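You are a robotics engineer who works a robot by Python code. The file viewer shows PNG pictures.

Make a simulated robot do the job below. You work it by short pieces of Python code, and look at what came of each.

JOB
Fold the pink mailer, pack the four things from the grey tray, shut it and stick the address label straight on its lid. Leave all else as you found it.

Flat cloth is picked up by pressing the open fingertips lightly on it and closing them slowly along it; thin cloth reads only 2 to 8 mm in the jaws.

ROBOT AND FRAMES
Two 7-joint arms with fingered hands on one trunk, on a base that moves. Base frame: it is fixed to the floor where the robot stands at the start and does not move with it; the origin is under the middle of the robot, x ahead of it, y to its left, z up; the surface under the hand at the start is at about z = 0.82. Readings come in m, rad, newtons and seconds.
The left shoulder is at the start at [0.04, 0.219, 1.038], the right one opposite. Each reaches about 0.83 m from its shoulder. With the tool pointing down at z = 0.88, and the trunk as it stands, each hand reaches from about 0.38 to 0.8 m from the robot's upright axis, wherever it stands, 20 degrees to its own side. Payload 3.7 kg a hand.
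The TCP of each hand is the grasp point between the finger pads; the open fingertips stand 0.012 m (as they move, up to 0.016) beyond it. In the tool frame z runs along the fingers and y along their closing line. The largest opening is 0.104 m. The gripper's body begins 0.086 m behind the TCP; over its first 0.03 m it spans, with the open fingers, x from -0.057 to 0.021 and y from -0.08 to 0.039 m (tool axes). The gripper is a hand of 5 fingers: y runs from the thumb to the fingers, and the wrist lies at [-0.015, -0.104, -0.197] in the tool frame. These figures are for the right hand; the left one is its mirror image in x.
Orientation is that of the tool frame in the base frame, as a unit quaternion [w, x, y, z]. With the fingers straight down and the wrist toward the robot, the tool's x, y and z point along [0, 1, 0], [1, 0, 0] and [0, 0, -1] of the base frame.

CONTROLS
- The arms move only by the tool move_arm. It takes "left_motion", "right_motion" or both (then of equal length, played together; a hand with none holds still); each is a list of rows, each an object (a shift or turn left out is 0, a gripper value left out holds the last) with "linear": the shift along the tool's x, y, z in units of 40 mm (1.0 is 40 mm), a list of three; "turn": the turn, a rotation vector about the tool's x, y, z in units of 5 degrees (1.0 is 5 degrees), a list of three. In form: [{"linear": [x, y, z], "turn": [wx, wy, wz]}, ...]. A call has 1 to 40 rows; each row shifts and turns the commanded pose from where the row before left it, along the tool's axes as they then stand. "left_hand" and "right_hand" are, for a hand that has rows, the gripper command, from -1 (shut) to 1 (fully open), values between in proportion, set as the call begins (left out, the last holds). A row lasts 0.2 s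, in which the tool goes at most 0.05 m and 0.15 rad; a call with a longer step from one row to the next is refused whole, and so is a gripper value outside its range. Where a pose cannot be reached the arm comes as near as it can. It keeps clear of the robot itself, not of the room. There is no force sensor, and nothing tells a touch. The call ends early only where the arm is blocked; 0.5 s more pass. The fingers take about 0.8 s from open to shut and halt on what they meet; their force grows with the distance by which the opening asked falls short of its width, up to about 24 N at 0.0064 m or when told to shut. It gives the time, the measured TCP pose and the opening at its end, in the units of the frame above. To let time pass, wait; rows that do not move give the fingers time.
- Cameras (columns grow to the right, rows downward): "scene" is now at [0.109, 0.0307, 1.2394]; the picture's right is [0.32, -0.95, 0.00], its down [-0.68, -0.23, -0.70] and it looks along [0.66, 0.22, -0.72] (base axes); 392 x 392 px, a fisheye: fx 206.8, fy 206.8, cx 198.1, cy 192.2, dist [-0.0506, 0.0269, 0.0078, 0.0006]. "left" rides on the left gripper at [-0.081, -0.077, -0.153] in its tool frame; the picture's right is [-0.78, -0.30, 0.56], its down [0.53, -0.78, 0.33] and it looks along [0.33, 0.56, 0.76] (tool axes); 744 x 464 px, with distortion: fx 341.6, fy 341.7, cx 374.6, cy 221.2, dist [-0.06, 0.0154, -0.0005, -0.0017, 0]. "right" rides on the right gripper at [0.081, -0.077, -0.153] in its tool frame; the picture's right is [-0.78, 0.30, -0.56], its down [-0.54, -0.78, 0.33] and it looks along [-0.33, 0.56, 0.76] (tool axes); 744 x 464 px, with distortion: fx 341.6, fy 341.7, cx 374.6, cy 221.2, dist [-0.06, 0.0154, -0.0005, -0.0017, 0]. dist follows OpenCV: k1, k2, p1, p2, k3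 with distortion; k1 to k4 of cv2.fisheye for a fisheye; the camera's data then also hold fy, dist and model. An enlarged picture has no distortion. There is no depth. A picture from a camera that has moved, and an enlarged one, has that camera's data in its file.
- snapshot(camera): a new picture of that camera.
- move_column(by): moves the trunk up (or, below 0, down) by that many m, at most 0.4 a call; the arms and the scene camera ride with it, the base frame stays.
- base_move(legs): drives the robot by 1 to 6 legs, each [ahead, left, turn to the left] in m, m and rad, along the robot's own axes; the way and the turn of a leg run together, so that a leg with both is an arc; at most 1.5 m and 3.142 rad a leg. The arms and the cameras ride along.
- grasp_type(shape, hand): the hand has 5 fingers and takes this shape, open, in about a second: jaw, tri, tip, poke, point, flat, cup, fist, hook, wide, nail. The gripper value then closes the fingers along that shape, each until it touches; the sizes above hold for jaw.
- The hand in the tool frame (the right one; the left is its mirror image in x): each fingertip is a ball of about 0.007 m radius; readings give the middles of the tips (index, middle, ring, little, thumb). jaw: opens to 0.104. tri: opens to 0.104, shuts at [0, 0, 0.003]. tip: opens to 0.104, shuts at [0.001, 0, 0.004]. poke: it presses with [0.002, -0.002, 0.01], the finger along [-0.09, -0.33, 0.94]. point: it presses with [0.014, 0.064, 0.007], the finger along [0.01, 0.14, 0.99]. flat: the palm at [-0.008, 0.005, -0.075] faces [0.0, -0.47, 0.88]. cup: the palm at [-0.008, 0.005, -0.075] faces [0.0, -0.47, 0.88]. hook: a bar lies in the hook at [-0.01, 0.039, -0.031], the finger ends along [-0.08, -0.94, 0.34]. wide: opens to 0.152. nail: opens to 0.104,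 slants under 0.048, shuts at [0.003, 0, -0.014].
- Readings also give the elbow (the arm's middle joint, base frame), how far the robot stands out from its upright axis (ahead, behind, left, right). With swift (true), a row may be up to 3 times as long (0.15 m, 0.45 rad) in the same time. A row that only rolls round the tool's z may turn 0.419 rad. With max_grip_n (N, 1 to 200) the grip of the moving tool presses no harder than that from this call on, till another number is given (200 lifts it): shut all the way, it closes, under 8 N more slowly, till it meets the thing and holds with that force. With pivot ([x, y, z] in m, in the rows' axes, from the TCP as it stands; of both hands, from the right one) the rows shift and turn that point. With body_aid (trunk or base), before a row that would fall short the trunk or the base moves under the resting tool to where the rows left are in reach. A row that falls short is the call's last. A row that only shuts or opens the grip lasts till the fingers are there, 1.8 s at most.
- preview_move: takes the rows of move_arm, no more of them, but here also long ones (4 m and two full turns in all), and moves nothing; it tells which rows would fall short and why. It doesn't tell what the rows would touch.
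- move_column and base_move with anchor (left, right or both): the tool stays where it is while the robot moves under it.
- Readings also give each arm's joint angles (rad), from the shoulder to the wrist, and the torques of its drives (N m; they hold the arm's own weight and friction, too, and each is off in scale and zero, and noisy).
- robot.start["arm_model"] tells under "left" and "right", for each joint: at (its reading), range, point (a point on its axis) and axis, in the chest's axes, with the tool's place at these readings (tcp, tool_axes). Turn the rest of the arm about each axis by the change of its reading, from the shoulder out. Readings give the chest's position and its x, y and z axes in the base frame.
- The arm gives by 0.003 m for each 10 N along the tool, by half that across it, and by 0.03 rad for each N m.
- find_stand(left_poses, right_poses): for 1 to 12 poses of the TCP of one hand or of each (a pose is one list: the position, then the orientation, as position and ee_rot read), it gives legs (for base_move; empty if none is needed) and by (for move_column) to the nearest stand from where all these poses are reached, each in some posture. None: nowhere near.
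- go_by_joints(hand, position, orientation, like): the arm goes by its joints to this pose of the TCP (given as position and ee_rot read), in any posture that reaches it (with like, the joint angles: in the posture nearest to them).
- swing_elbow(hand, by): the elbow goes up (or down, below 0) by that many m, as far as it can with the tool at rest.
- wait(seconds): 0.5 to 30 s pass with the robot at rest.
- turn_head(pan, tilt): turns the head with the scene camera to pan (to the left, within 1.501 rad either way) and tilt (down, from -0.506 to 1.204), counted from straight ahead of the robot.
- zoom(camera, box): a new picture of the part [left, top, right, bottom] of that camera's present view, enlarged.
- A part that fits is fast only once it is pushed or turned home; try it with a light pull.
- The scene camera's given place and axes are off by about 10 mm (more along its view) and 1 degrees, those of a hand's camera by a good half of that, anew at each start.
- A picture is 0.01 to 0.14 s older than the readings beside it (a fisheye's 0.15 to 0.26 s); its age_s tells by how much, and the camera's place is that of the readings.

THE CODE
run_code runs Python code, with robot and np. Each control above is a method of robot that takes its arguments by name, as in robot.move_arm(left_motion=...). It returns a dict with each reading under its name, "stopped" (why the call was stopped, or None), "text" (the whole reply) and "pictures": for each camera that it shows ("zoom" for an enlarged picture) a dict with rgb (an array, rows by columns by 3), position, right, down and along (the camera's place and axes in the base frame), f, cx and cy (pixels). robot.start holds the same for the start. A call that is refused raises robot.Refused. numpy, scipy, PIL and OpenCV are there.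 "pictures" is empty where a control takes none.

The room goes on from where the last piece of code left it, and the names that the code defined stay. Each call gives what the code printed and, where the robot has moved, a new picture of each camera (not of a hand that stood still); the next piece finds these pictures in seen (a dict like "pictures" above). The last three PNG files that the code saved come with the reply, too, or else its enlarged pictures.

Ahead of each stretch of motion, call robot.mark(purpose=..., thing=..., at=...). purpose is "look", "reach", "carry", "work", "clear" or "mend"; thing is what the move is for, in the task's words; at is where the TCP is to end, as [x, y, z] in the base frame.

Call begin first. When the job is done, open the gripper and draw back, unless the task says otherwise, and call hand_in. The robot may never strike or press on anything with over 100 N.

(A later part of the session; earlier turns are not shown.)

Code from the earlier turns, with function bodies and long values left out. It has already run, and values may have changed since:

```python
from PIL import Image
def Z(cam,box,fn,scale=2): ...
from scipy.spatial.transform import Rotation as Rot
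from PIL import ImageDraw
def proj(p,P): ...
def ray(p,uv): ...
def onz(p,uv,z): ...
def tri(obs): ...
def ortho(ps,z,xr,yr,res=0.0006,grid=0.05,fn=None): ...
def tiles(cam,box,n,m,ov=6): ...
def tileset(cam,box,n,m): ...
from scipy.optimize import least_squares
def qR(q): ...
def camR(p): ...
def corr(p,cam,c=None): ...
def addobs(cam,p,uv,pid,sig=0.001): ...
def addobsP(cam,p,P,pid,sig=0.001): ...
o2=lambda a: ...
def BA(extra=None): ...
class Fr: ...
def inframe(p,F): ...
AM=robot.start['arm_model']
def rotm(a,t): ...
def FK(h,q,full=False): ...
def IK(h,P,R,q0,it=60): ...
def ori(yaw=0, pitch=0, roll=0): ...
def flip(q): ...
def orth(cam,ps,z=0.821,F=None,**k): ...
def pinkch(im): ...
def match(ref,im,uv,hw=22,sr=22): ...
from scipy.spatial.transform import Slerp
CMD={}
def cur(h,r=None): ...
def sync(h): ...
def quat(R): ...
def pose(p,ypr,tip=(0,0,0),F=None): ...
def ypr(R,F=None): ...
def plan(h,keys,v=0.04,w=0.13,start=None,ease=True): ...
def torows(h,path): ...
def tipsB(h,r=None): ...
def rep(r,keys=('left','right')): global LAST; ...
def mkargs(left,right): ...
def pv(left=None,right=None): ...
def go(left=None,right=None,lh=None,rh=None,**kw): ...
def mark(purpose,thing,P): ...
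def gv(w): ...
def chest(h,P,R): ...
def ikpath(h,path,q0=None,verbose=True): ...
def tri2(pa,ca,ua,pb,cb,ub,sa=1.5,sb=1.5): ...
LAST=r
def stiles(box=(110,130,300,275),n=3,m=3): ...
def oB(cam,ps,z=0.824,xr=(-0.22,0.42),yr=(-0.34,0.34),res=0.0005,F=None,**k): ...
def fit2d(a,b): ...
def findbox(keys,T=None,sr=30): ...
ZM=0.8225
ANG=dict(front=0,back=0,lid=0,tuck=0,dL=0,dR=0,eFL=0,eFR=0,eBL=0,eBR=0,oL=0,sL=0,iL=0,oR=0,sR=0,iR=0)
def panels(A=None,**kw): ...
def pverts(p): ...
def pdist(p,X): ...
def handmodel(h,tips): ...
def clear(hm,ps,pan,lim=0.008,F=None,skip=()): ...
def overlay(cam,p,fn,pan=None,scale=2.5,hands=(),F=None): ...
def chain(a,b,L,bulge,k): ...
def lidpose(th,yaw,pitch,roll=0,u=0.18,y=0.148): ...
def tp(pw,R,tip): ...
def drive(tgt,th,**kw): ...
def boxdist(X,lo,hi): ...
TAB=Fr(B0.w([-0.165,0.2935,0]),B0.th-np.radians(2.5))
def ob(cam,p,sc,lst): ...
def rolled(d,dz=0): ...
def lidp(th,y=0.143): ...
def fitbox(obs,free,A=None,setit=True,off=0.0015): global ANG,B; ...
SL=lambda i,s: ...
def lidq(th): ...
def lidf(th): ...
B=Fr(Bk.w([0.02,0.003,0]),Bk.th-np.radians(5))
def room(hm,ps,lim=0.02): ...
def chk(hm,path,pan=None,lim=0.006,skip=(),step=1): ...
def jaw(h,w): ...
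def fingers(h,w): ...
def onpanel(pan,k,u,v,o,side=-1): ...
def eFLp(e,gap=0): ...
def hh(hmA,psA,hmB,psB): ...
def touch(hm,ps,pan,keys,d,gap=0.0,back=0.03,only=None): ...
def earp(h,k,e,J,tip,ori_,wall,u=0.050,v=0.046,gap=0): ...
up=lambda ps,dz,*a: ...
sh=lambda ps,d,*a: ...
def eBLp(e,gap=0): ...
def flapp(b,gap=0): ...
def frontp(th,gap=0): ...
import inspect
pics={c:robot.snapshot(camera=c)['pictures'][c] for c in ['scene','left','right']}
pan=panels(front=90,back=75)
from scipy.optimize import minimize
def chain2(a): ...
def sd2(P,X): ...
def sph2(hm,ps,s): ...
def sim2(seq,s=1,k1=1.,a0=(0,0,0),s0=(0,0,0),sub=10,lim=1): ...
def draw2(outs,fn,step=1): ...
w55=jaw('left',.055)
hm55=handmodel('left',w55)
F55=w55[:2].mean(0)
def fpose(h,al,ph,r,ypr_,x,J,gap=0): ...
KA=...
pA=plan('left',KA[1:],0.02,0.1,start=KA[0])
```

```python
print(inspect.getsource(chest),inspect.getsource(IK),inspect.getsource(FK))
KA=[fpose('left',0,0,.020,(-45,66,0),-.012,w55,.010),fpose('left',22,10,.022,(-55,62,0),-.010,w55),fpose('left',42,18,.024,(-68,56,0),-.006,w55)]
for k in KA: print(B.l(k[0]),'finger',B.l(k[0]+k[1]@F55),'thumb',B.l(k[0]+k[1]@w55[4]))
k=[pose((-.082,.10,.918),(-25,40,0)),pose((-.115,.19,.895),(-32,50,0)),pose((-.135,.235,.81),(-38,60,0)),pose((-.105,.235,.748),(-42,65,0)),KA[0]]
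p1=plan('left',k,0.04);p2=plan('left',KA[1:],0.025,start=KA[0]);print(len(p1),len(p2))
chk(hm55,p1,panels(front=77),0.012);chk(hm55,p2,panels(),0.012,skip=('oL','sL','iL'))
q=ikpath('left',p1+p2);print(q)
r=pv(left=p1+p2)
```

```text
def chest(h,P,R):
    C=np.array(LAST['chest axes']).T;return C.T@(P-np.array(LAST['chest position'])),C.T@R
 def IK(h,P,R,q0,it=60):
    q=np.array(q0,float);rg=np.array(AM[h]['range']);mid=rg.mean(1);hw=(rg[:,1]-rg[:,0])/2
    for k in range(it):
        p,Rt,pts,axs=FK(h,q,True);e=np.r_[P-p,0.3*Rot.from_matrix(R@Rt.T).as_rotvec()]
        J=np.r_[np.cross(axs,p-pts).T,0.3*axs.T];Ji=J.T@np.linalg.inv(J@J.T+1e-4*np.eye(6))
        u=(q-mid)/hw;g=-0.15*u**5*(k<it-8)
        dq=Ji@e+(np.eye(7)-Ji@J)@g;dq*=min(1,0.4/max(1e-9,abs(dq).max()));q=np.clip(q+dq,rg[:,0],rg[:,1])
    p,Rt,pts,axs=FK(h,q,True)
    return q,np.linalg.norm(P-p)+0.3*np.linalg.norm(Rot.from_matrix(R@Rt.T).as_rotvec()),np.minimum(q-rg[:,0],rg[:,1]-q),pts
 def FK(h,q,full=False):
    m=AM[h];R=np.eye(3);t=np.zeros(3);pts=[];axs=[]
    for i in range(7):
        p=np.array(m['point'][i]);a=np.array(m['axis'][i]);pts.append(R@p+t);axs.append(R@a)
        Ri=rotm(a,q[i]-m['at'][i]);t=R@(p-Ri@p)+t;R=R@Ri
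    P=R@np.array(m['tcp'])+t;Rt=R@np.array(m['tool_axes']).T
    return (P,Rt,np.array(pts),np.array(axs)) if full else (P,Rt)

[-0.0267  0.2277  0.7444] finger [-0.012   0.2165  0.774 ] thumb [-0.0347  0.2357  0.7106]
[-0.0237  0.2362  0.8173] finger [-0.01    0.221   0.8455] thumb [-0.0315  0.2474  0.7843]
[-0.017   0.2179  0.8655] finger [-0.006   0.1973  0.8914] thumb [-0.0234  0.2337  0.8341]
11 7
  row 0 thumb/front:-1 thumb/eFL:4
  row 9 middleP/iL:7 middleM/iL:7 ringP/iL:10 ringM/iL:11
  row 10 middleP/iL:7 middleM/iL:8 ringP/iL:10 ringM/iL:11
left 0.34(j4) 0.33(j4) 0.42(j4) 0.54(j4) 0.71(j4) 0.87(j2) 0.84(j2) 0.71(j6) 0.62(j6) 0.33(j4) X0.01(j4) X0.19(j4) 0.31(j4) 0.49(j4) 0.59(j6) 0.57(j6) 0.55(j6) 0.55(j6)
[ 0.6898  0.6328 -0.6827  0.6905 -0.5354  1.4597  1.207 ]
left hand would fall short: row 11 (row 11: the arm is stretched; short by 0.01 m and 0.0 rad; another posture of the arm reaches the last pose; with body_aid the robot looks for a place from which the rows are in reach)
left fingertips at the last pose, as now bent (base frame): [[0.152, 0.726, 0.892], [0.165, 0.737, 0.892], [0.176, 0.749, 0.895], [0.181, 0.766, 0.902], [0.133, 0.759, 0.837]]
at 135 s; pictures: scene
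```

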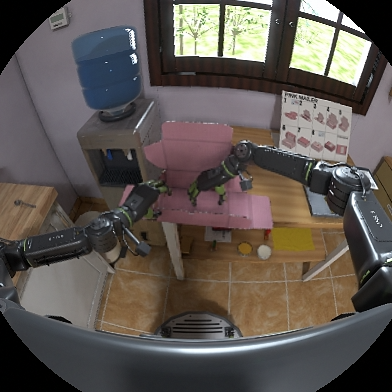

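```python
def armpts(h,q):
    C=np.array(LAST['chest axes']).T;return FK(h,q,True)[2]@C.T+np.array(LAST['chest position'])
def armchk(h,path,step=2):
    q=np.array(LAST[h+'_joint angles']);s=[]
    for i,k in enumerate(path):
        q,e,mg,pts=IK(h,*chest(h,k[0],k[1]),q,25);P=TAB.l(armpts(h,q))
        if i%step==0: s.append('%d el%s wr%s'%(i,np.round(P[3],2),np.round(P[5],2)))
    print('\n'.join(s))
KA=[fpose('left',0,0,.022,(-40,60,0),-.045,w55,.009),fpose('left',22,10,.022,(-54,60,0),-.028,w55),fpose('left',42,18,.024,(-68,56,0),-.012,w55)]
for k in KA: print(B.l(k[0]),'finger',B.l(k[0]+k[1]@F55),'thumb',B.l(k[0]+k[1]@w55[4]))
k=[pose((-.082,.10,.918),(-25,40,0)),pose((-.115,.19,.895),(-32,50,0)),pose((-.138,.235,.81),(-36,57,0)),pose((-.115,.235,.754),(-38,60,0)),KA[0]]
p1=plan('left',k,0.04);p2=plan('left',KA[1:],0.025,start=KA[0]);print(len(p1),len(p2))
chk(hm55,p1,panels(front=77),0.012);chk(hm55,p2,panels(),0.012,skip=('oL','sL','iL'))
q=ikpath('left',p1+p2);armchk('left',p1+p2);print(TAB.l(LAST['left_elbow']) if 'left_elbow' in LAST else [k for k in LAST if 'elbow' in k])
r=pv(left=p1+p2)
```

```text
[-0.063   0.2303  0.7465] finger [-0.045   0.2185  0.774 ] thumb [-0.0743  0.2398  0.714 ]
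[-0.0426  0.2376  0.8167] finger [-0.028   0.2218  0.8442] thumb [-0.0512  0.2495  0.7842]
[-0.023   0.2179  0.8655] finger [-0.012   0.1973  0.8914] thumb [-0.0294  0.2337  0.8341]
10 7
  row 0 thumb/front:-1 thumb/eFL:4
  row 8 ringP/iL:10 ringM/iL:11
  row 9 middleP/iL:4 middleM/iL:4 ringP/iL:6 ringM/iL:7 indexP/iL:12
left 0.34(j4) 0.33(j4) 0.42(j4) 0.55(j4) 0.69(j4) 0.85(j1) 0.84(j2) 0.82(j2) 0.82(j6) 0.81(j6) 0.80(j6) 0.76(j6) 0.72(j6) 0.68(j6) 0.63(j6) 0.58(j6) 0.56(j6)
0 el[-0.37  0.3   1.06] wr[-0.2   0.06  1.  ]
2 el[-0.48  0.29  1.02] wr[-0.23  0.15  0.97]
4 el[-0.54  0.19  0.93] wr[-0.24  0.22  0.9 ]
6 el[-0.51  0.16  0.91] wr[-0.25  0.25  0.81]
8 el[-0.42  0.16  0.91] wr[-0.19  0.25  0.76]
10 el[-0.39  0.17  0.92] wr[-0.16  0.26  0.77]
12 el[-0.37  0.2   0.94] wr[-0.12  0.29  0.81]
14 el[-0.33  0.22  0.97] wr[-0.07  0.3   0.85]
16 el[-0.3   0.22  1.  ] wr[-0.03  0.29  0.89]
[-0.3442  0.293   1.0497]
every row is in reach
left fingertips at the last pose, as now bent (base frame): [[0.146, 0.724, 0.892], [0.159, 0.735, 0.892], [0.17, 0.747, 0.895], [0.176, 0.764, 0.902], [0.127, 0.757, 0.837]]
at 135 s; pictures: scene
```

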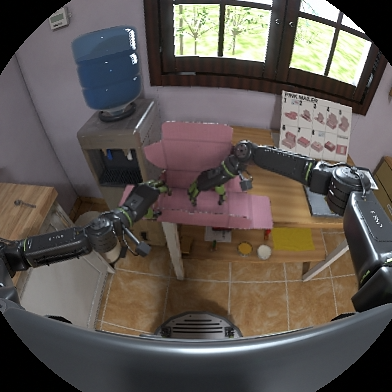

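```python
KA[0]=up(KA[0],-.004)
k=[pose((-.082,.10,.918),(-25,40,0)),pose((-.115,.19,.895),(-32,50,0)),pose((-.138,.235,.81),(-36,57,0)),pose((-.115,.235,.751),(-38,60,0)),KA[0]]
p1=plan('left',k,0.04);p2=plan('left',KA[1:],0.025,start=KA[0])
mark('reach','left side wall of the pink mailer',KA[0][0])
r=go(left=p1[:5],lh=gv(.055));print(TAB.l(r['left_elbow']))
```

```text
t 137.7 stopped None
  left [-0.1284  0.2143  0.867 ] [-33.3  53.1  -0.4] w 0.0543 jaw err mm [-0.4 -2.   1.5] rot [-0.2  0.1  0.1] 
    q [1.023, 1.292, -2.018, 1.838, -1.934, -0.864, 3.011] tq [5.96, 6.26, 5.16, 2.83, -0.17, -1.25, -0.2]
[-0.389   0.3327  1.1314]
at 138 s; pictures: scene, left
```

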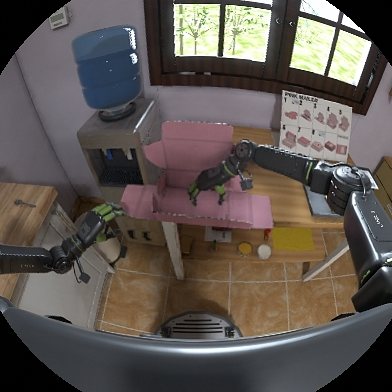

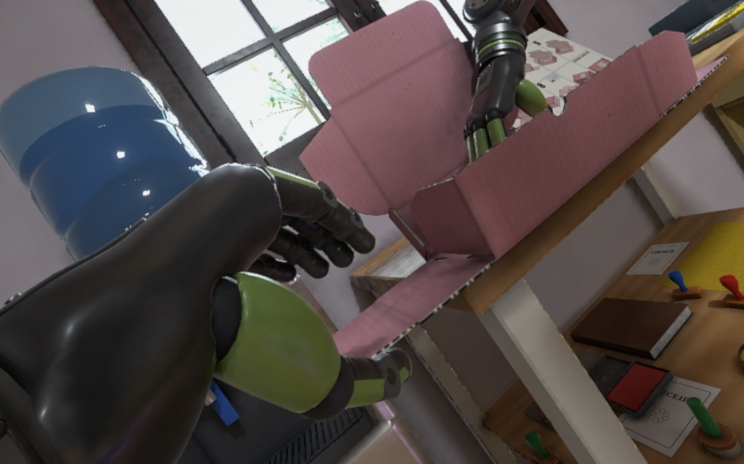

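```python
overlay('left',seen['left'],'l.png',panels(),2)
print(np.round(AM['left']['range'],2))
rest=plan('left',k[2:],0.04);q=ikpath('left',rest+p2);armchk('left',rest+p2);print(q)
r=pv(left=rest+p2)
```

```text
[[-1.15  2.97]
 [-0.4   2.57]
 [-2.57  2.57]
 [ 0.03  2.51]
 [-2.86  2.86]
 [-2.01  2.01]
 [-3.    3.  ]]
left X0.00(j7) X0.00(j7) X0.00(j7) X0.00(j7) X0.00(j7) X0.00(j7) X0.00(j7) X0.00(j7) X0.00(j3) X0.00(j3) X0.00(j3) X0.00(j3) X0.00(j3)
0 el[-0.38  0.33  1.12] wr[-0.25  0.23  0.88]
2 el[-0.33  0.29  1.07] wr[-0.24  0.25  0.79]
4 el[-0.28  0.24  1.03] wr[-0.19  0.25  0.75]
6 el[-0.27  0.23  1.04] wr[-0.16  0.26  0.77]
8 el[-0.25  0.24  1.07] wr[-0.12  0.28  0.81]
10 el[-0.23  0.24  1.11] wr[-0.07  0.28  0.87]
12 el[-0.22  0.23  1.14] wr[-0.02  0.27  0.92]
[ 1.4174  0.6633 -2.5656  0.9221 -2.0492 -1.5227  3.002 ]
left hand would fall short: row 3, 4, 5, 6, 7, 8, 9, 10, 11, 12, 13 (row 3: joint 3, 7 at its end (1 is at the shoulder); short by 0.039 m and 0.052 rad; another posture of the arm reaches the last pose; with body_aid the robot looks for a place from which the rows are in reach)
left fingertips at the last pose, as now bent (base frame): [[0.147, 0.723, 0.893], [0.16, 0.734, 0.893], [0.171, 0.747, 0.896], [0.177, 0.763, 0.905], [0.126, 0.758, 0.836]]
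at 138 s; pictures: scene, l.png
```

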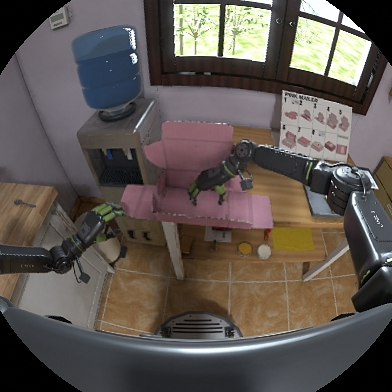

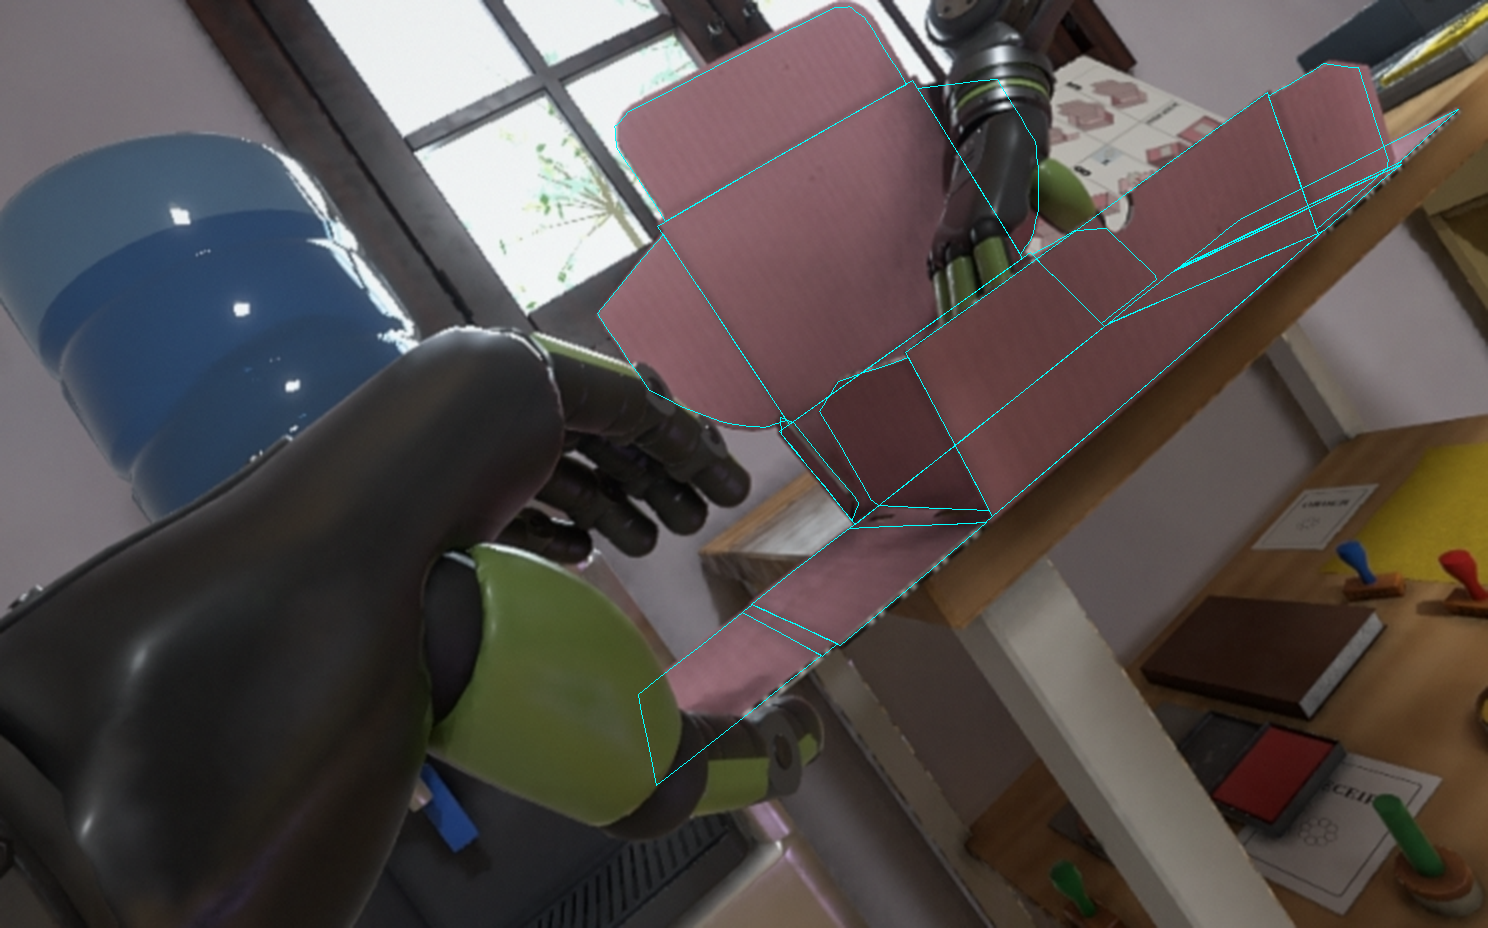

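```python
def fkw(h,q):
    C=np.array(LAST['chest axes']).T;P,R=FK(h,q);return C@P+np.array(LAST['chest position']),C@R
q0=np.array(LAST['left_joint angles'])
rng=np.random.default_rng(0)
def sols(h,ps,n=60):
    rg=np.array(AM[h]['range']);S=[]
    for i in range(n):
        q,e,mg,pts=IK(h,*chest(h,ps[0],ps[1]),rng.uniform(rg[:,0],rg[:,1]),60)
        if e<.001 and all(np.abs(q-s).max()>.25 for s in S): S.append(q)
    return S
tg=pose((-.14,.235,.765),(-37,58,0))
for q in sols('left',tg):
    path=[fkw('left',q0+(q-q0)*t) for t in np.linspace(0,1,13)];X=np.array([B.l(p[0]) for p in path])
    print(np.round(q,2),'el',np.round(TAB.l(armpts('left',q)[3]),2),'dq',np.round(np.abs(q-q0).max(),2),'box',np.round(X.min(0),2),np.round(X.max(0),2))
```

```text
[ 0.36 -0.19  1.37  1.29  1.1  -1.96 -1.92] el [-0.33 -0.    0.9 ] dq 4.93 box [-0.14  0.21  0.77] [0.08 0.46 1.12]
[-0.2   0.46  0.09  1.29 -0.71  1.06  1.05] el [-0.5   0.17  0.91] dq 2.11 box [-0.14  0.16  0.75] [-0.03  0.24  0.87]
[ 0.39  1.03 -1.42  1.29 -2.37 -1.09 -2.96] el [-0.4   0.29  1.03] dq 5.98 box [-0.14  0.21  0.77] [-0.09  0.26  0.9 ]
[-0.1   0.16  0.51  1.29  1.93 -1.34 -1.88] el [-0.47  0.09  0.88] dq 4.9 box [-0.14  0.19  0.7 ] [0.03 0.36 0.91]
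[-0.11  0.18  0.48  1.29 -1.18  1.32  1.25] el [-0.47  0.09  0.88] dq 2.49 box [-0.14  0.14  0.77] [0.03 0.24 0.87]
[ 0.19  1.   -1.09  1.29  0.57  1.01  0.29] el [-0.43  0.29  1.01] dq 2.72 box [-0.21  0.2   0.66] [-0.11  0.29  0.87]
[ 0.01  0.01  0.76  1.29  1.67 -1.54 -1.84] el [-0.44  0.04  0.88] dq 4.85 box [-0.14  0.21  0.73] [0.06 0.37 0.96]
[ 0.42  1.03 -1.46  1.29  0.8   1.1   0.16] el [-0.4   0.29  1.03] dq 2.85 box [-0.24  0.2   0.65] [-0.12  0.3   0.87]
at 138 s; pictures: none, as the robot has not moved
```

```python
def ikfix(h,ps,q0,j,val):
    P,R=chest(h,ps[0],ps[1])
    def res(q):
        p,Rt=FK(h,q);return np.r_[P-p,.3*Rot.from_matrix(R@Rt.T).as_rotvec(),.3*(q[j]-val)]
    s=least_squares(res,q0);return s.x,np.linalg.norm(s.fun)
tg=pose((-.145,.24,.765),(-37,58,0));q=np.array([-0.2,0.46,0.09,1.29,-0.71,1.06,1.05]);SS={}
for v in (0,-.15,-.3,-.45,-.6,-.75):
    q,e=ikfix('left',tg,q,2,v);SS[v]=q;path=[fkw('left',q0+(q-q0)*t) for t in np.linspace(0,1,13)];X=np.array([B.l(p[0]) for p in path])
    print(v,np.round(q,2),'el',np.round(TAB.l(armpts('left',q)[3]),2),'box',np.round(X.min(0),3),np.round(X.max(0),3));chk(hm55,path,panels(),0.025)
    print('   elbow path',[np.round(TAB.l(armpts('left',q0+(q-q0)*t)[3]),2).tolist() for t in (.25,.5,.75)])
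```

```text
0 [-0.21  0.54  0.    1.29 -0.57  1.03  0.98] el [-0.5   0.19  0.92] box [-0.145  0.172  0.734] [-0.049  0.24   0.869]
  row 2 index/sL:7 index/oL:7 index/iL:8 middle/iL:9 middle/sL:11 ring/iL:15 middle/oL:15
  row 3 ring/iL:-8 index/oL:-8 middle/iL:-8 index/sL:-6 middle/sL:-5 indexM/oL:-3 indexM/sL:-2
  row 4 ringM/iL:-10 littleM/iL:-9 indexM/oL:-9 little/iL:-9 middleM/sL:-8 middleM/oL:-8 indexP/oL:-5
  row 5 indexP/oL:-12 middleP/oL:-11 littleP/iL:-11 ringP/iL:-10 middleP/sL:-9 ringM/iL:-9 ringP/sL:-8
  row 6 ringP/iL:-12 indexP/oL:-12 middleP/oL:-11 middleP/sL:-11 littleP/iL:-10 palm/oL:-9 middleP/iL:-7
  row 7 palm/iL:-15 palm/sL:-14 palm/oL:-13 littleP/iL:-9 ringP/iL:-9 middleP/oL:-8 middleP/sL:-8 indexM/table:9
  row 8 palm/iL:-9 palm/oL:-5 ringP/iL:-4 palm/sL:-3 middleP/oL:-3 littleP/iL:-2 middleP/sL:-1 indexM/table:9
  row 9 palm/iL:3 ringP/iL:4 littleP/iL:5 middleP/oL:5 ringP/sL:6 middleP/sL:7 middleP/iL:9
  row 10 middleP/oL:9 ringP/iL:9 middleM/oL:9 ringM/iL:10 ringP/sL:10 middleP/sL:11 ringM/sL:11
  row 11 ringM/iL:21 ring/iL:23 ringP/iL:24
   elbow path [[-0.37, 0.31, 1.07], [-0.38, 0.27, 1.01], [-0.43, 0.23, 0.95]]
-0.15 [-0.2   0.64 -0.15  1.29 -0.37  0.98  0.86] el [-0.5   0.21  0.94] box [-0.145  0.18   0.714] [-0.066  0.24   0.869]
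  row 2 index/iL:-2 middle/iL:-0 index/sL:1 ring/iL:6 index/oL:7 indexM/iL:14 middle/sL:15
  row 3 indexM/iL:-8 middleM/iL:-8 little/iL:-7 ring/iL:-7 middle/iL:-7 ringM/iL:-6 indexM/sL:-3
  row 4 middleP/iL:-11 ringP/iL:-11 ringM/iL:-10 littleP/iL:-9 littleM/iL:-9 indexP/iL:-8 middleM/iL:-6
  row 5 littleP/iL:-9 ringP/iL:-9 middleP/iL:-4 palm/iL:-4 indexP/sL:6 indexP/iL:6 middleP/sL:6
  row 6 palm/iL:-2 littleP/iL:2 ringP/iL:4 middleP/iL:9 palm/sL:9 middleP/sL:11 palm/oL:12
  row 7 palm/iL:9 littleP/iL:14 palm/sL:15 ringP/iL:16 palm/oL:16 middleP/sL:19 middleP/iL:19
  row 8 palm/iL:18 littleP/iL:22 ringP/iL:23 palm/oL:24 palm/sL:24
   elbow path [[-0.37, 0.31, 1.08], [-0.39, 0.28, 1.02], [-0.43, 0.25, 0.97]]
-0.3 [-0.17  0.73 -0.3   1.29 -0.17  0.95  0.74] el [-0.49  0.23  0.95] box [-0.145  0.188  0.698] [-0.081  0.242  0.869]
  row 2 middle/iL:-8 index/iL:-6 ring/iL:-2 indexM/iL:6 middleM/iL:9 little/iL:9 index/sL:10
  row 3 middleM/iL:-10 ringM/iL:-10 littleM/iL:-8 little/iL:-7 indexM/iL:-6 indexP/iL:-4 middleP/iL:-1
  row 4 ringP/iL:-4 middleP/iL:0 littleP/iL:1 ringM/iL:5 littleM/iL:6 middleM/iL:10 indexP/iL:12
  row 5 palm/iL:12 littleP/iL:14 ringP/iL:14 middleP/iL:19
  row 6 palm/iL:23
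   elbow path [[-0.38, 0.32, 1.08], [-0.39, 0.29, 1.03], [-0.43, 0.26, 0.98]]
-0.45 [-0.13  0.81 -0.45  1.29  0.01  0.94  0.63] el [-0.48  0.25  0.97] box [-0.148  0.194  0.685] [-0.092  0.256  0.869]
  row 1 middle/iL:24
  row 2 middle/iL:-7 ring/iL:-7 index/iL:-4 indexM/iL:1 middleM/iL:1 little/iL:3 ringM/iL:7
  row 3 ringM/iL:-9 middleP/iL:-7 ringP/iL:-7 middleM/iL:-6 indexP/iL:7 indexM/iL:7 littleM/iL:8
  row 4 ringP/iL:14 middleP/iL:18 ringM/iL:19 littleP/iL:23 middleM/iL:24 palm/iL:25
   elbow path [[-0.38, 0.32, 1.09], [-0.39, 0.3, 1.04], [-0.43, 0.28, 1.0]]
-0.6 [-0.07  0.87 -0.6   1.29  0.17  0.95  0.53] el [-0.47  0.26  0.98] box [-0.165  0.197  0.674] [-0.099  0.269  0.869]
  row 1 middle/iL:21 index/iL:24 ring/iL:25
  row 2 middle/iL:-7 ring/iL:-7 middleM/iL:-6 ringM/iL:0 index/iL:2 indexM/iL:2 little/iL:5
  row 3 ringP/iL:3 ringM/iL:4 middleP/iL:5 middleM/iL:6 indexP/iL:19 indexM/iL:19 ring/iL:21
   elbow path [[-0.38, 0.32, 1.09], [-0.39, 0.3, 1.05], [-0.42, 0.28, 1.01]]
-0.75 [-0.01  0.93 -0.75  1.29  0.31  0.97  0.44] el [-0.46  0.27  0.99] box [-0.181  0.199  0.667] [-0.105  0.28   0.869]
  row 1 middle/iL:19 index/iL:22 ring/iL:22
  row 2 ring/iL:-4 middleM/iL:-3 ringM/iL:-3 middle/iL:-3 indexM/iL:8 index/iL:8 little/iL:11
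  row 3 ringP/iL:17 middleP/iL:17 ringM/iL:17 middleM/iL:17
   elbow path [[-0.39, 0.32, 1.1], [-0.39, 0.31, 1.06], [-0.42, 0.29, 1.02]]
at 138 s; pictures: none, as the robot has not moved
```

```python
pan=panels();keysL=['oL','sL','iL','front','eFL']
def minclr(hm,path,pan,keys):
    m=1
    for ps in path:
        X=B.l(ps[0]+hm[0]@ps[1].T);m=min(m,min((pdist(pan[k],X)-hm[1]).min() for k in keys))
    return m
best=[]
for x in(-.18,-.21,-.24):
  for y in (.24,.28):
    for z in(.75,.80):
      for pit in (52,62):
        for v in(-.3,-.5,-.7):
            tg=pose((x,y,z),(-37,pit,0));q,e=ikfix('left',tg,SS[-.45],2,v)
            if e>1e-4: continue
            path=[fkw('left',q0+(q-q0)*t) for t in np.linspace(0,1,15)];X=np.array([p[0] for p in path]);L=np.linalg.norm(np.diff(X,axis=0),axis=1).sum()+np.linalg.norm(tg[0]-KA[0][0])
            best.append((L,minclr(hm55,path,pan,keysL),X[:,2].min()-z,x,y,z,pit,v,q))
for b in sorted([b for b in best if b[1]>.018 and b[2]>-.045],key=lambda b:b[0])[:8]: print(np.round(b[:8],3),np.round(b[8],2))
print(max(b[1] for b in best))
```

```text
0.021804510151857907
at 138 s; pictures: none, as the robot has not moved
```

```python
for b in sorted(best,key=lambda b:-b[1])[:8]: print(np.round(b[:8],3),np.round(b[8],2))
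# Cartesian alternative: previews of ways that pass the wrist's straight posture
for keys in ([pose((-.13,.2,.84),(-30,30,0)),pose((-.138,.235,.79),(-36,50,0)),pose((-.115,.235,.751),(-38,60,0)),KA[0]],
             [pose((-.15,.2,.82),(-45,20,0)),pose((-.145,.235,.78),(-40,45,0)),pose((-.115,.235,.751),(-38,60,0)),KA[0]],
             [pose((-.15,.22,.82),(-20,20,0)),pose((-.145,.235,.78),(-30,45,0)),pose((-.115,.235,.751),(-38,60,0)),KA[0]]):
    p=plan('left',keys,0.04);r=robot.preview_move(**mkargs(p+p2,None));print(len(p),r['text'][:250].split('\n')[0])
```

```text
[ 0.687  0.022 -0.132 -0.24   0.28   0.8   52.    -0.7  ] [-0.35  1.28 -0.7   1.58  0.58  1.02  0.24]
[ 0.667  0.019 -0.126 -0.24   0.24   0.8   52.    -0.7  ] [-0.36  1.24 -0.7   1.69  0.6   0.92  0.14]
[ 0.699  0.017 -0.139 -0.24   0.24   0.8   62.    -0.7  ] [-0.32  1.11 -0.7   1.53  0.51  1.13  0.2 ]
[ 0.715  0.017 -0.145 -0.24   0.28   0.8   62.    -0.7  ] [-0.3   1.14 -0.7   1.42  0.5   1.22  0.29]
[ 0.66   0.016 -0.128 -0.24   0.28   0.8   52.    -0.5  ] [-0.48  1.21 -0.5   1.58  0.46  0.98  0.32]
[ 0.638  0.014 -0.121 -0.24   0.24   0.8   52.    -0.5  ] [-0.49  1.18 -0.5   1.69  0.47  0.88  0.24]
[ 0.622  0.014 -0.124 -0.21   0.28   0.8   52.    -0.7  ] [-0.25  1.23 -0.7   1.55  0.51  0.96  0.33]
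[ 0.654  0.013 -0.104 -0.24   0.28   0.75  52.    -0.7  ] [-0.28  1.09 -0.7   1.37  0.4   1.06  0.34]
10 left hand would fall short: row 7, 8, 9, 10, 11, 12, 13, 14, 15, 16, 17 (row 7: joint 3, 7 at its end (1 is at the shoulder); short by 0.012 m and 0.07 rad; another posture of the arm reaches the last pose; with body_aid the robot looks for a place f
13 left hand would fall short: row 7, 8, 11, 12, 13, 14, 15, 16, 17, 18, 19, 20 (row 7: joint 3, 7 at its end (1 is at the shoulder); short by 0.01 m and 0.07 rad; another posture of the arm reaches the last pose; with body_aid the robot looks for a pla
14 left hand would fall short: row 11, 12, 13, 14, 15, 16, 17, 18, 19, 20, 21 (row 11: joint 3, 7 at its end (1 is at the shoulder); short by 0.006 m and 0.052 rad; another posture of the arm reaches the last pose; with body_aid the robot looks for a pl
at 138 s; pictures: scene
```

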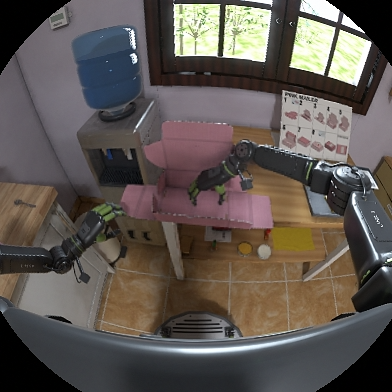

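```python
AXJ7=np.array(AM['left']['tool_axes'])@np.array(AM['left']['axis'][6]);print(AXJ7)
def ikext(h,ps,q,v): return ikfix(h,ps,q,2,v)
tests={'KA0':KA[0],'KA1':KA[1],'KA2':KA[2],'a75':pose((-.007,.15,.905),(-85,46,0)),'a90':pose((0,.10,.90),(-90,36,0)),'f95':pose((0,.092,.89),(-90,24,0)),'f120':pose((0,.097,.878),(-90,15,0)),'end':pose((-.005,.114,.85),(-90,8,0))}
for v in(-1.4,-1.9,-2.4):
    q=q0.copy();print('q3',v)
    for n,ps in tests.items():
        q,e=ikext('left',ps,q,v);print('  ',n,np.round(q,2),round(e,3),'el',np.round(TAB.l(armpts('left',q)[3]),2))
```

```text
[ 0.     -0.6018 -0.7986]
q3 -1.4
   KA0 [ 0.53  0.76 -1.4   0.83 -2.53 -1.19  3.58] 0.0 el [-0.34  0.24  0.98]
   KA1 [ 0.71  0.82 -1.4   0.83 -2.8  -1.27  3.88] 0.0 el [-0.32  0.26  1.02]
   KA2 [ 0.9   0.76 -1.4   0.74 -3.07 -1.39  4.14] 0.0 el [-0.28  0.25  1.05]
   a75 [ 1.09  0.62 -1.4   0.73 -3.4  -1.45  4.36] 0.0 el [-0.23  0.22  1.07]
   a90 [ 1.15  0.55 -1.4   0.82 -3.61 -1.34  4.49] 0.0 el [-0.21  0.2   1.08]
   f95 [ 1.19  0.57 -1.4   0.97 -3.85 -1.21  4.67] 0.0 el [-0.21  0.2   1.09]
   f120 [ 1.21  0.56 -1.4   1.03 -4.04 -1.18  4.79] 0.0 el [-0.2  0.2  1.1]
   end [ 1.19  0.57 -1.4   1.05 -4.18 -1.17  4.84] 0.0 el [-0.21  0.2   1.09]
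q3 -1.9
   KA0 [ 0.74  0.74 -1.9   0.83 -2.14 -1.31  3.46] 0.0 el [-0.31  0.24  1.01]
   KA1 [ 0.93  0.81 -1.9   0.83 -2.42 -1.35  3.74] 0.0 el [-0.29  0.26  1.05]
   KA2 [ 1.09  0.75 -1.9   0.74 -2.68 -1.43  3.99] 0.0 el [-0.26  0.25  1.07]
   a75 [ 1.27  0.61 -1.9   0.73 -2.99 -1.44  4.21] 0.0 el [-0.21  0.21  1.11]
   a90 [ 1.34  0.54 -1.9   0.82 -3.18 -1.29  4.31] 0.0 el [-0.19  0.2   1.12]
   f95 [ 1.41  0.55 -1.9   0.97 -3.4  -1.12  4.47] 0.0 el [-0.19  0.2   1.14]
   f120 [ 1.44  0.55 -1.9   1.03 -3.59 -1.05  4.6 ] 0.0 el [-0.19  0.2   1.15]
   end [ 1.42  0.55 -1.9   1.05 -3.74 -1.01  4.67] 0.0 el [-0.19  0.2   1.15]
q3 -2.4
   KA0 [ 0.91  0.66 -2.4   0.83 -1.75 -1.47  3.39] 0.0 el [-0.27  0.22  1.02]
   KA1 [ 1.11  0.72 -2.4   0.83 -2.04 -1.49  3.64] 0.0 el [-0.26  0.24  1.07]
   KA2 [ 1.25  0.67 -2.4   0.74 -2.28 -1.53  3.87] 0.0 el [-0.23  0.23  1.1 ]
   a75 [ 1.42  0.53 -2.4   0.73 -2.56 -1.5   4.05] 0.0 el [-0.19  0.2   1.14]
   a90 [ 1.51  0.44 -2.4   0.82 -2.71 -1.33  4.12] 0.0 el [-0.17  0.17  1.16]
   f95 [ 1.61  0.44 -2.4   0.97 -2.89 -1.12  4.22] 0.0 el [-0.17  0.17  1.19]
   f120 [ 1.65  0.43 -2.4   1.03 -3.05 -1.    4.33] 0.0 el [-0.17  0.17  1.2 ]
   end [ 1.63  0.43 -2.4   1.05 -3.19 -0.94  4.4 ] 0.0 el [-0.17  0.17  1.2 ]
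at 138 s; pictures: none, as the robot has not moved
```

```python
best=[]
for P1,o1 in [((-.16,.235,.79),(-25,35,0)),((-.15,.235,.78),(-20,25,0)),((-.17,.25,.78),(-30,25,0)),((-.15,.25,.78),(-15,40,0))]:
    ps1=pose(P1,o1);qa,e=ikfix('left',ps1,q0,2,-2.0);r=robot.preview_move(**mkargs(plan('left',[ps1]),None));print(P1,o1,np.round(qa,2),r['text'][:60].split('\n')[0])
    for x in(-.10,-.14):
      for z in(.735,.75):
        for pit in (40,55):
          for v in(0,-.2,-.4,-.7,-1.):
            tg=pose((x,.24,z),(-37,pit,0));q,e=ikfix('left',tg,SS[-.45],2,v)
            if e>1e-4: continue
            path=[fkw('left',qa+(q-qa)*t) for t in np.linspace(0,1,15)];X=np.array([p[0] for p in path]);L=np.linalg.norm(np.diff(X,axis=0),axis=1).sum()+np.linalg.norm(tg[0]-KA[0][0])+np.linalg.norm(ps1[0]-CMD['left'][0])
            best.append((L,minclr(hm55,path,pan,keysL),X[:,2].min()-z,TAB.l(X)[:,1].min(),x,z,pit,v,q,P1,o1))
for b in sorted([b for b in best if b[1]>.008 and b[2]>-.045],key=lambda b:b[0])[:10]: print(np.round(b[:8],3),np.round(b[8],2),b[9:])
```

```text
(-0.16, 0.235, 0.79) (-25, 35, 0) [ 0.92  1.3  -2.    1.89 -1.57 -0.66  2.69] every row is in reach
(-0.15, 0.235, 0.78) (-20, 25, 0) [ 1.01  1.28 -2.    1.96 -1.07 -0.52  2.29] every row is in reach
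(-0.17, 0.25, 0.78) (-30, 25, 0) [ 1.01  1.35 -2.    1.88 -1.67 -0.39  2.78] every row is in reach
(-0.15, 0.25, 0.78) (-15, 40, 0) [ 0.84  1.23 -2.    1.84 -1.41 -0.9   2.59] every row is in reach
[ 0.257  0.018 -0.018  0.072 -0.1    0.735 40.    -0.7  ] [ 0.1   0.91 -0.7   1.34 -0.1   0.58  0.82] ((-0.15, 0.235, 0.78), (-20, 25, 0))
[ 0.271  0.013 -0.02   0.073 -0.1    0.735 40.    -0.4  ] [-0.02  0.77 -0.4   1.34 -0.53  0.63  1.1 ] ((-0.16, 0.235, 0.79), (-25, 35, 0))
[ 0.289  0.018 -0.034  0.083 -0.1    0.735 40.    -1.   ] [ 0.27  0.99 -1.    1.34  0.27  0.59  0.57] ((-0.15, 0.235, 0.78), (-20, 25, 0))
[ 0.291  0.018 -0.034  0.076 -0.1    0.735 40.    -0.4  ] [-0.02  0.77 -0.4   1.34 -0.53  0.63  1.1 ] ((-0.15, 0.25, 0.78), (-15, 40, 0))
[ 0.297  0.018 -0.028  0.087 -0.1    0.735 40.    -0.7  ] [ 0.1   0.91 -0.7   1.34 -0.1   0.58  0.82] ((-0.17, 0.25, 0.78), (-30, 25, 0))
[ 0.304  0.018 -0.042  0.089 -0.1    0.735 40.    -0.7  ] [ 0.1   0.91 -0.7   1.34 -0.1   0.58  0.82] ((-0.16, 0.235, 0.79), (-25, 35, 0))
[ 0.305  0.025 -0.015  0.047 -0.14   0.75  40.    -0.4  ] [-0.16  0.89 -0.4   1.51 -0.33  0.56  0.96] ((-0.15, 0.235, 0.78), (-20, 25, 0))
[ 0.307  0.033 -0.027  0.069 -0.14   0.735 40.    -0.7  ] [-0.01  0.99 -0.7   1.45  0.08  0.58  0.65] ((-0.15, 0.235, 0.78), (-20, 25, 0))
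[ 0.308  0.033 -0.036  0.07  -0.14   0.75  40.    -0.7  ] [-0.02  1.03 -0.7   1.51  0.12  0.55  0.64] ((-0.15, 0.235, 0.78), (-20, 25, 0))
[ 0.311  0.024 -0.006  0.046 -0.14   0.735 40.    -0.4  ] [-0.15  0.85 -0.4   1.45 -0.36  0.6   0.96] ((-0.15, 0.235, 0.78), (-20, 25, 0))
at 138 s; pictures: scene
```

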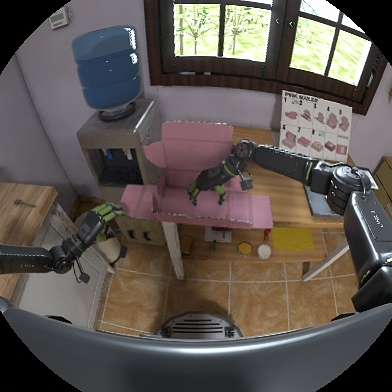

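```python
ps1=pose((-.155,.24,.78),(-22,28,0));p=plan('left',[pose((-.147,.228,.83),(-28,42,0)),ps1]);chk(hm55,p,pan,.02)
mark('reach','left side wall of the pink mailer',KA[0][0])
r=go(left=p);qa=np.array(r['left_joint angles']);best=[]
for x in(-.10,-.12,-.14):
  for z in(.73,.745):
    for pit in (40,48,55):
      for v in(-.2,-.4,-.55,-.7,-1.):
        tg=pose((x,.24,z),(-37,pit,0));q,e=ikfix('left',tg,SS[-.45],2,v)
        if e>1e-4: continue
        path=[fkw('left',qa+(q-qa)*t) for t in np.linspace(0,1,15)];X=np.array([p[0] for p in path]);L=np.linalg.norm(np.diff(X,axis=0),axis=1).sum()+np.linalg.norm(tg[0]-KA[0][0])
        best.append((L,minclr(hm55,path,pan,keysL),X[:,2].min()-z,TAB.l(X)[:,1].min(),x,z,pit,v,q))
for b in sorted([b for b in best if b[1]>.015 and b[2]>-.04],key=lambda b:b[0])[:10]: print(np.round(b[:8],3),np.round(b[8],2))
```

```text
t 139.2 stopped None
  left [-0.1573  0.2384  0.7817] [-21.9  28.1  -0.4] w 0.0544 jaw err mm [-2.3 -1.6  1.7] rot [-0.3  0.  -0. ] 
    q [0.955, 1.306, -1.979, 1.948, -1.279, -0.546, 2.45] tq [6.31, 7.13, 4.27, 3.01, -0.44, -0.93, -0.12]
[ 0.175  0.02  -0.014  0.072 -0.1    0.73  40.    -0.55 ] [ 0.04  0.83 -0.55  1.32 -0.31  0.6   0.95]
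[ 0.184  0.023 -0.024  0.081 -0.1    0.73  40.    -0.7  ] [ 0.11  0.89 -0.7   1.32 -0.1   0.59  0.82]
[ 0.19   0.025 -0.026  0.071 -0.12   0.745 40.    -0.55 ] [-0.03  0.91 -0.55  1.44 -0.2   0.56  0.89]
[ 0.194  0.034 -0.019  0.07  -0.12   0.73  40.    -0.55 ] [-0.02  0.87 -0.55  1.38 -0.23  0.59  0.88]
[ 0.194  0.019 -0.014  0.058 -0.12   0.745 40.    -0.4  ] [-0.09  0.84 -0.4   1.44 -0.43  0.59  1.05]
[ 0.201  0.021 -0.007  0.058 -0.12   0.73  40.    -0.4  ] [-0.08  0.8  -0.4   1.38 -0.45  0.62  1.03]
[ 0.204  0.025 -0.036  0.079 -0.12   0.745 40.    -0.7  ] [ 0.04  0.97 -0.7   1.44  0.01  0.55  0.74]
[ 0.205  0.026 -0.026  0.064 -0.1    0.73  48.    -0.55 ] [ 0.05  0.77 -0.55  1.19 -0.16  0.79  0.78]
[ 0.207  0.034 -0.028  0.079 -0.12   0.73  40.    -0.7  ] [ 0.05  0.93 -0.7   1.38 -0.02  0.58  0.74]
[ 0.214  0.033 -0.02   0.057 -0.14   0.745 40.    -0.4  ] [-0.16  0.88 -0.4   1.49 -0.34  0.58  0.96]
at 139 s; pictures: scene, left
```

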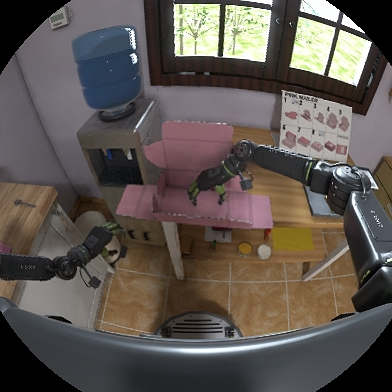

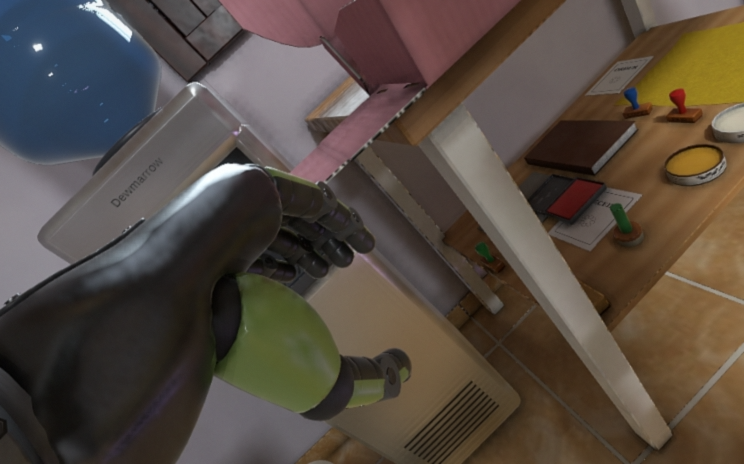

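```python
def quat(R): x=Rot.from_matrix(R).as_quat();return [float(x[3]),float(x[0]),float(x[1]),float(x[2])]
def gbj(h,ps,q):
    r=robot.go_by_joints(hand=h,position=[float(v) for v in ps[0]],orientation=quat(ps[1]),like=[float(v) for v in q]);CMD[h]=ps[:2];rep(r,[h]);sync(h);return r
tg=pose((-.11,.24,.733),(-37,42,0));q,e=ikfix('left',tg,SS[-.45],2,-.6)
path=[fkw('left',qa+(q-qa)*t) for t in np.linspace(0,1,15)];print(minclr(hm55,path,pan,keysL));chk(hm55,path,pan,.015)
r=gbj('left',tg,q)
p1=plan('left',[KA[0]],0.04);p=plan('left',[KA[0],KA[1]+(.025,),KA[2]+(.025,)],0.04)
chk(hm55,p1,pan,.012);ikpath('left',p);r=pv(left=p)
```

```text
0.026070811648348215
t 142.8 stopped None
  left [-0.1095  0.2386  0.7333] [-36.9  41.7  -0.3] w 0.0544 jaw err mm [ 0.5 -1.4  0.3] rot [-0.   0.4 -0.1] 
    q [0.026, 0.869, -0.6, 1.34, -0.157, 0.623, 0.827] tq [5.57, 10.13, 4.74, 3.67, 0.46, 0.77, -0.13]
  row 2 middleP/iL:9 middleM/iL:9 ringP/iL:11 ringM/iL:12
  row 3 middleP/iL:8 middleM/iL:8 ringP/iL:10 ringM/iL:11
left 1.21(j4) 1.01(j4) 0.80(j4) 0.75(j4) 0.78(j4) 0.76(j6) 0.69(j6) 0.63(j6) 0.60(j6)
every row is in reach
left fingertips at the last pose, as now bent (base frame): [[0.146, 0.725, 0.892], [0.159, 0.736, 0.892], [0.17, 0.749, 0.895], [0.176, 0.765, 0.903], [0.126, 0.76, 0.834]]
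at 143 s; pictures: scene, left
```

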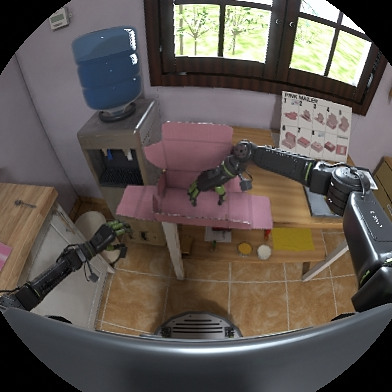

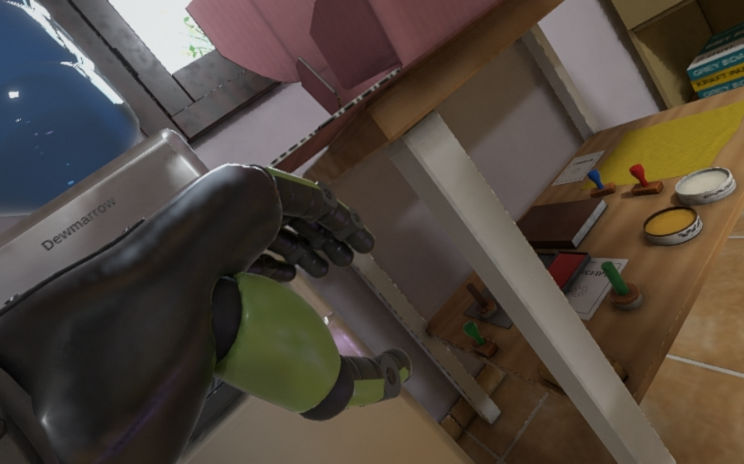

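```python
mark('work','left side wall of the pink mailer',KA[2][0])
r=go(left=p);print(TAB.l(r['left_elbow']))
pics={c:robot.snapshot(camera=c)['pictures'][c] for c in ['left','right']}
pan=panels(oL=42,sL=9,iL=9)
overlay('left',pics['left'],'l.png',pan,2);overlay('right',pics['right'],'r.png',pan,2)
pz=Z('scene',[100,120,220,240],'s0.png',1);overlay('scene',pz,'s.png',pan,2)
```

```text
t 145.1 stopped None
  left [-0.0247  0.2215  0.8659] [-68.3  55.9   0.7] w 0.0544 jaw err mm [-1.7  3.6  0.4] rot [ 0.2 -0.3  0.3] 
    q [0.688, 0.709, -0.829, 0.777, -0.384, 1.4, 1.159] tq [11.54, 7.11, 4.49, 3.86, 1.17, 0.5, -0.12]
[-0.2979  0.2365  1.0137]
at 145 s; pictures: scene, left, r.png, s0.png, s.png
```

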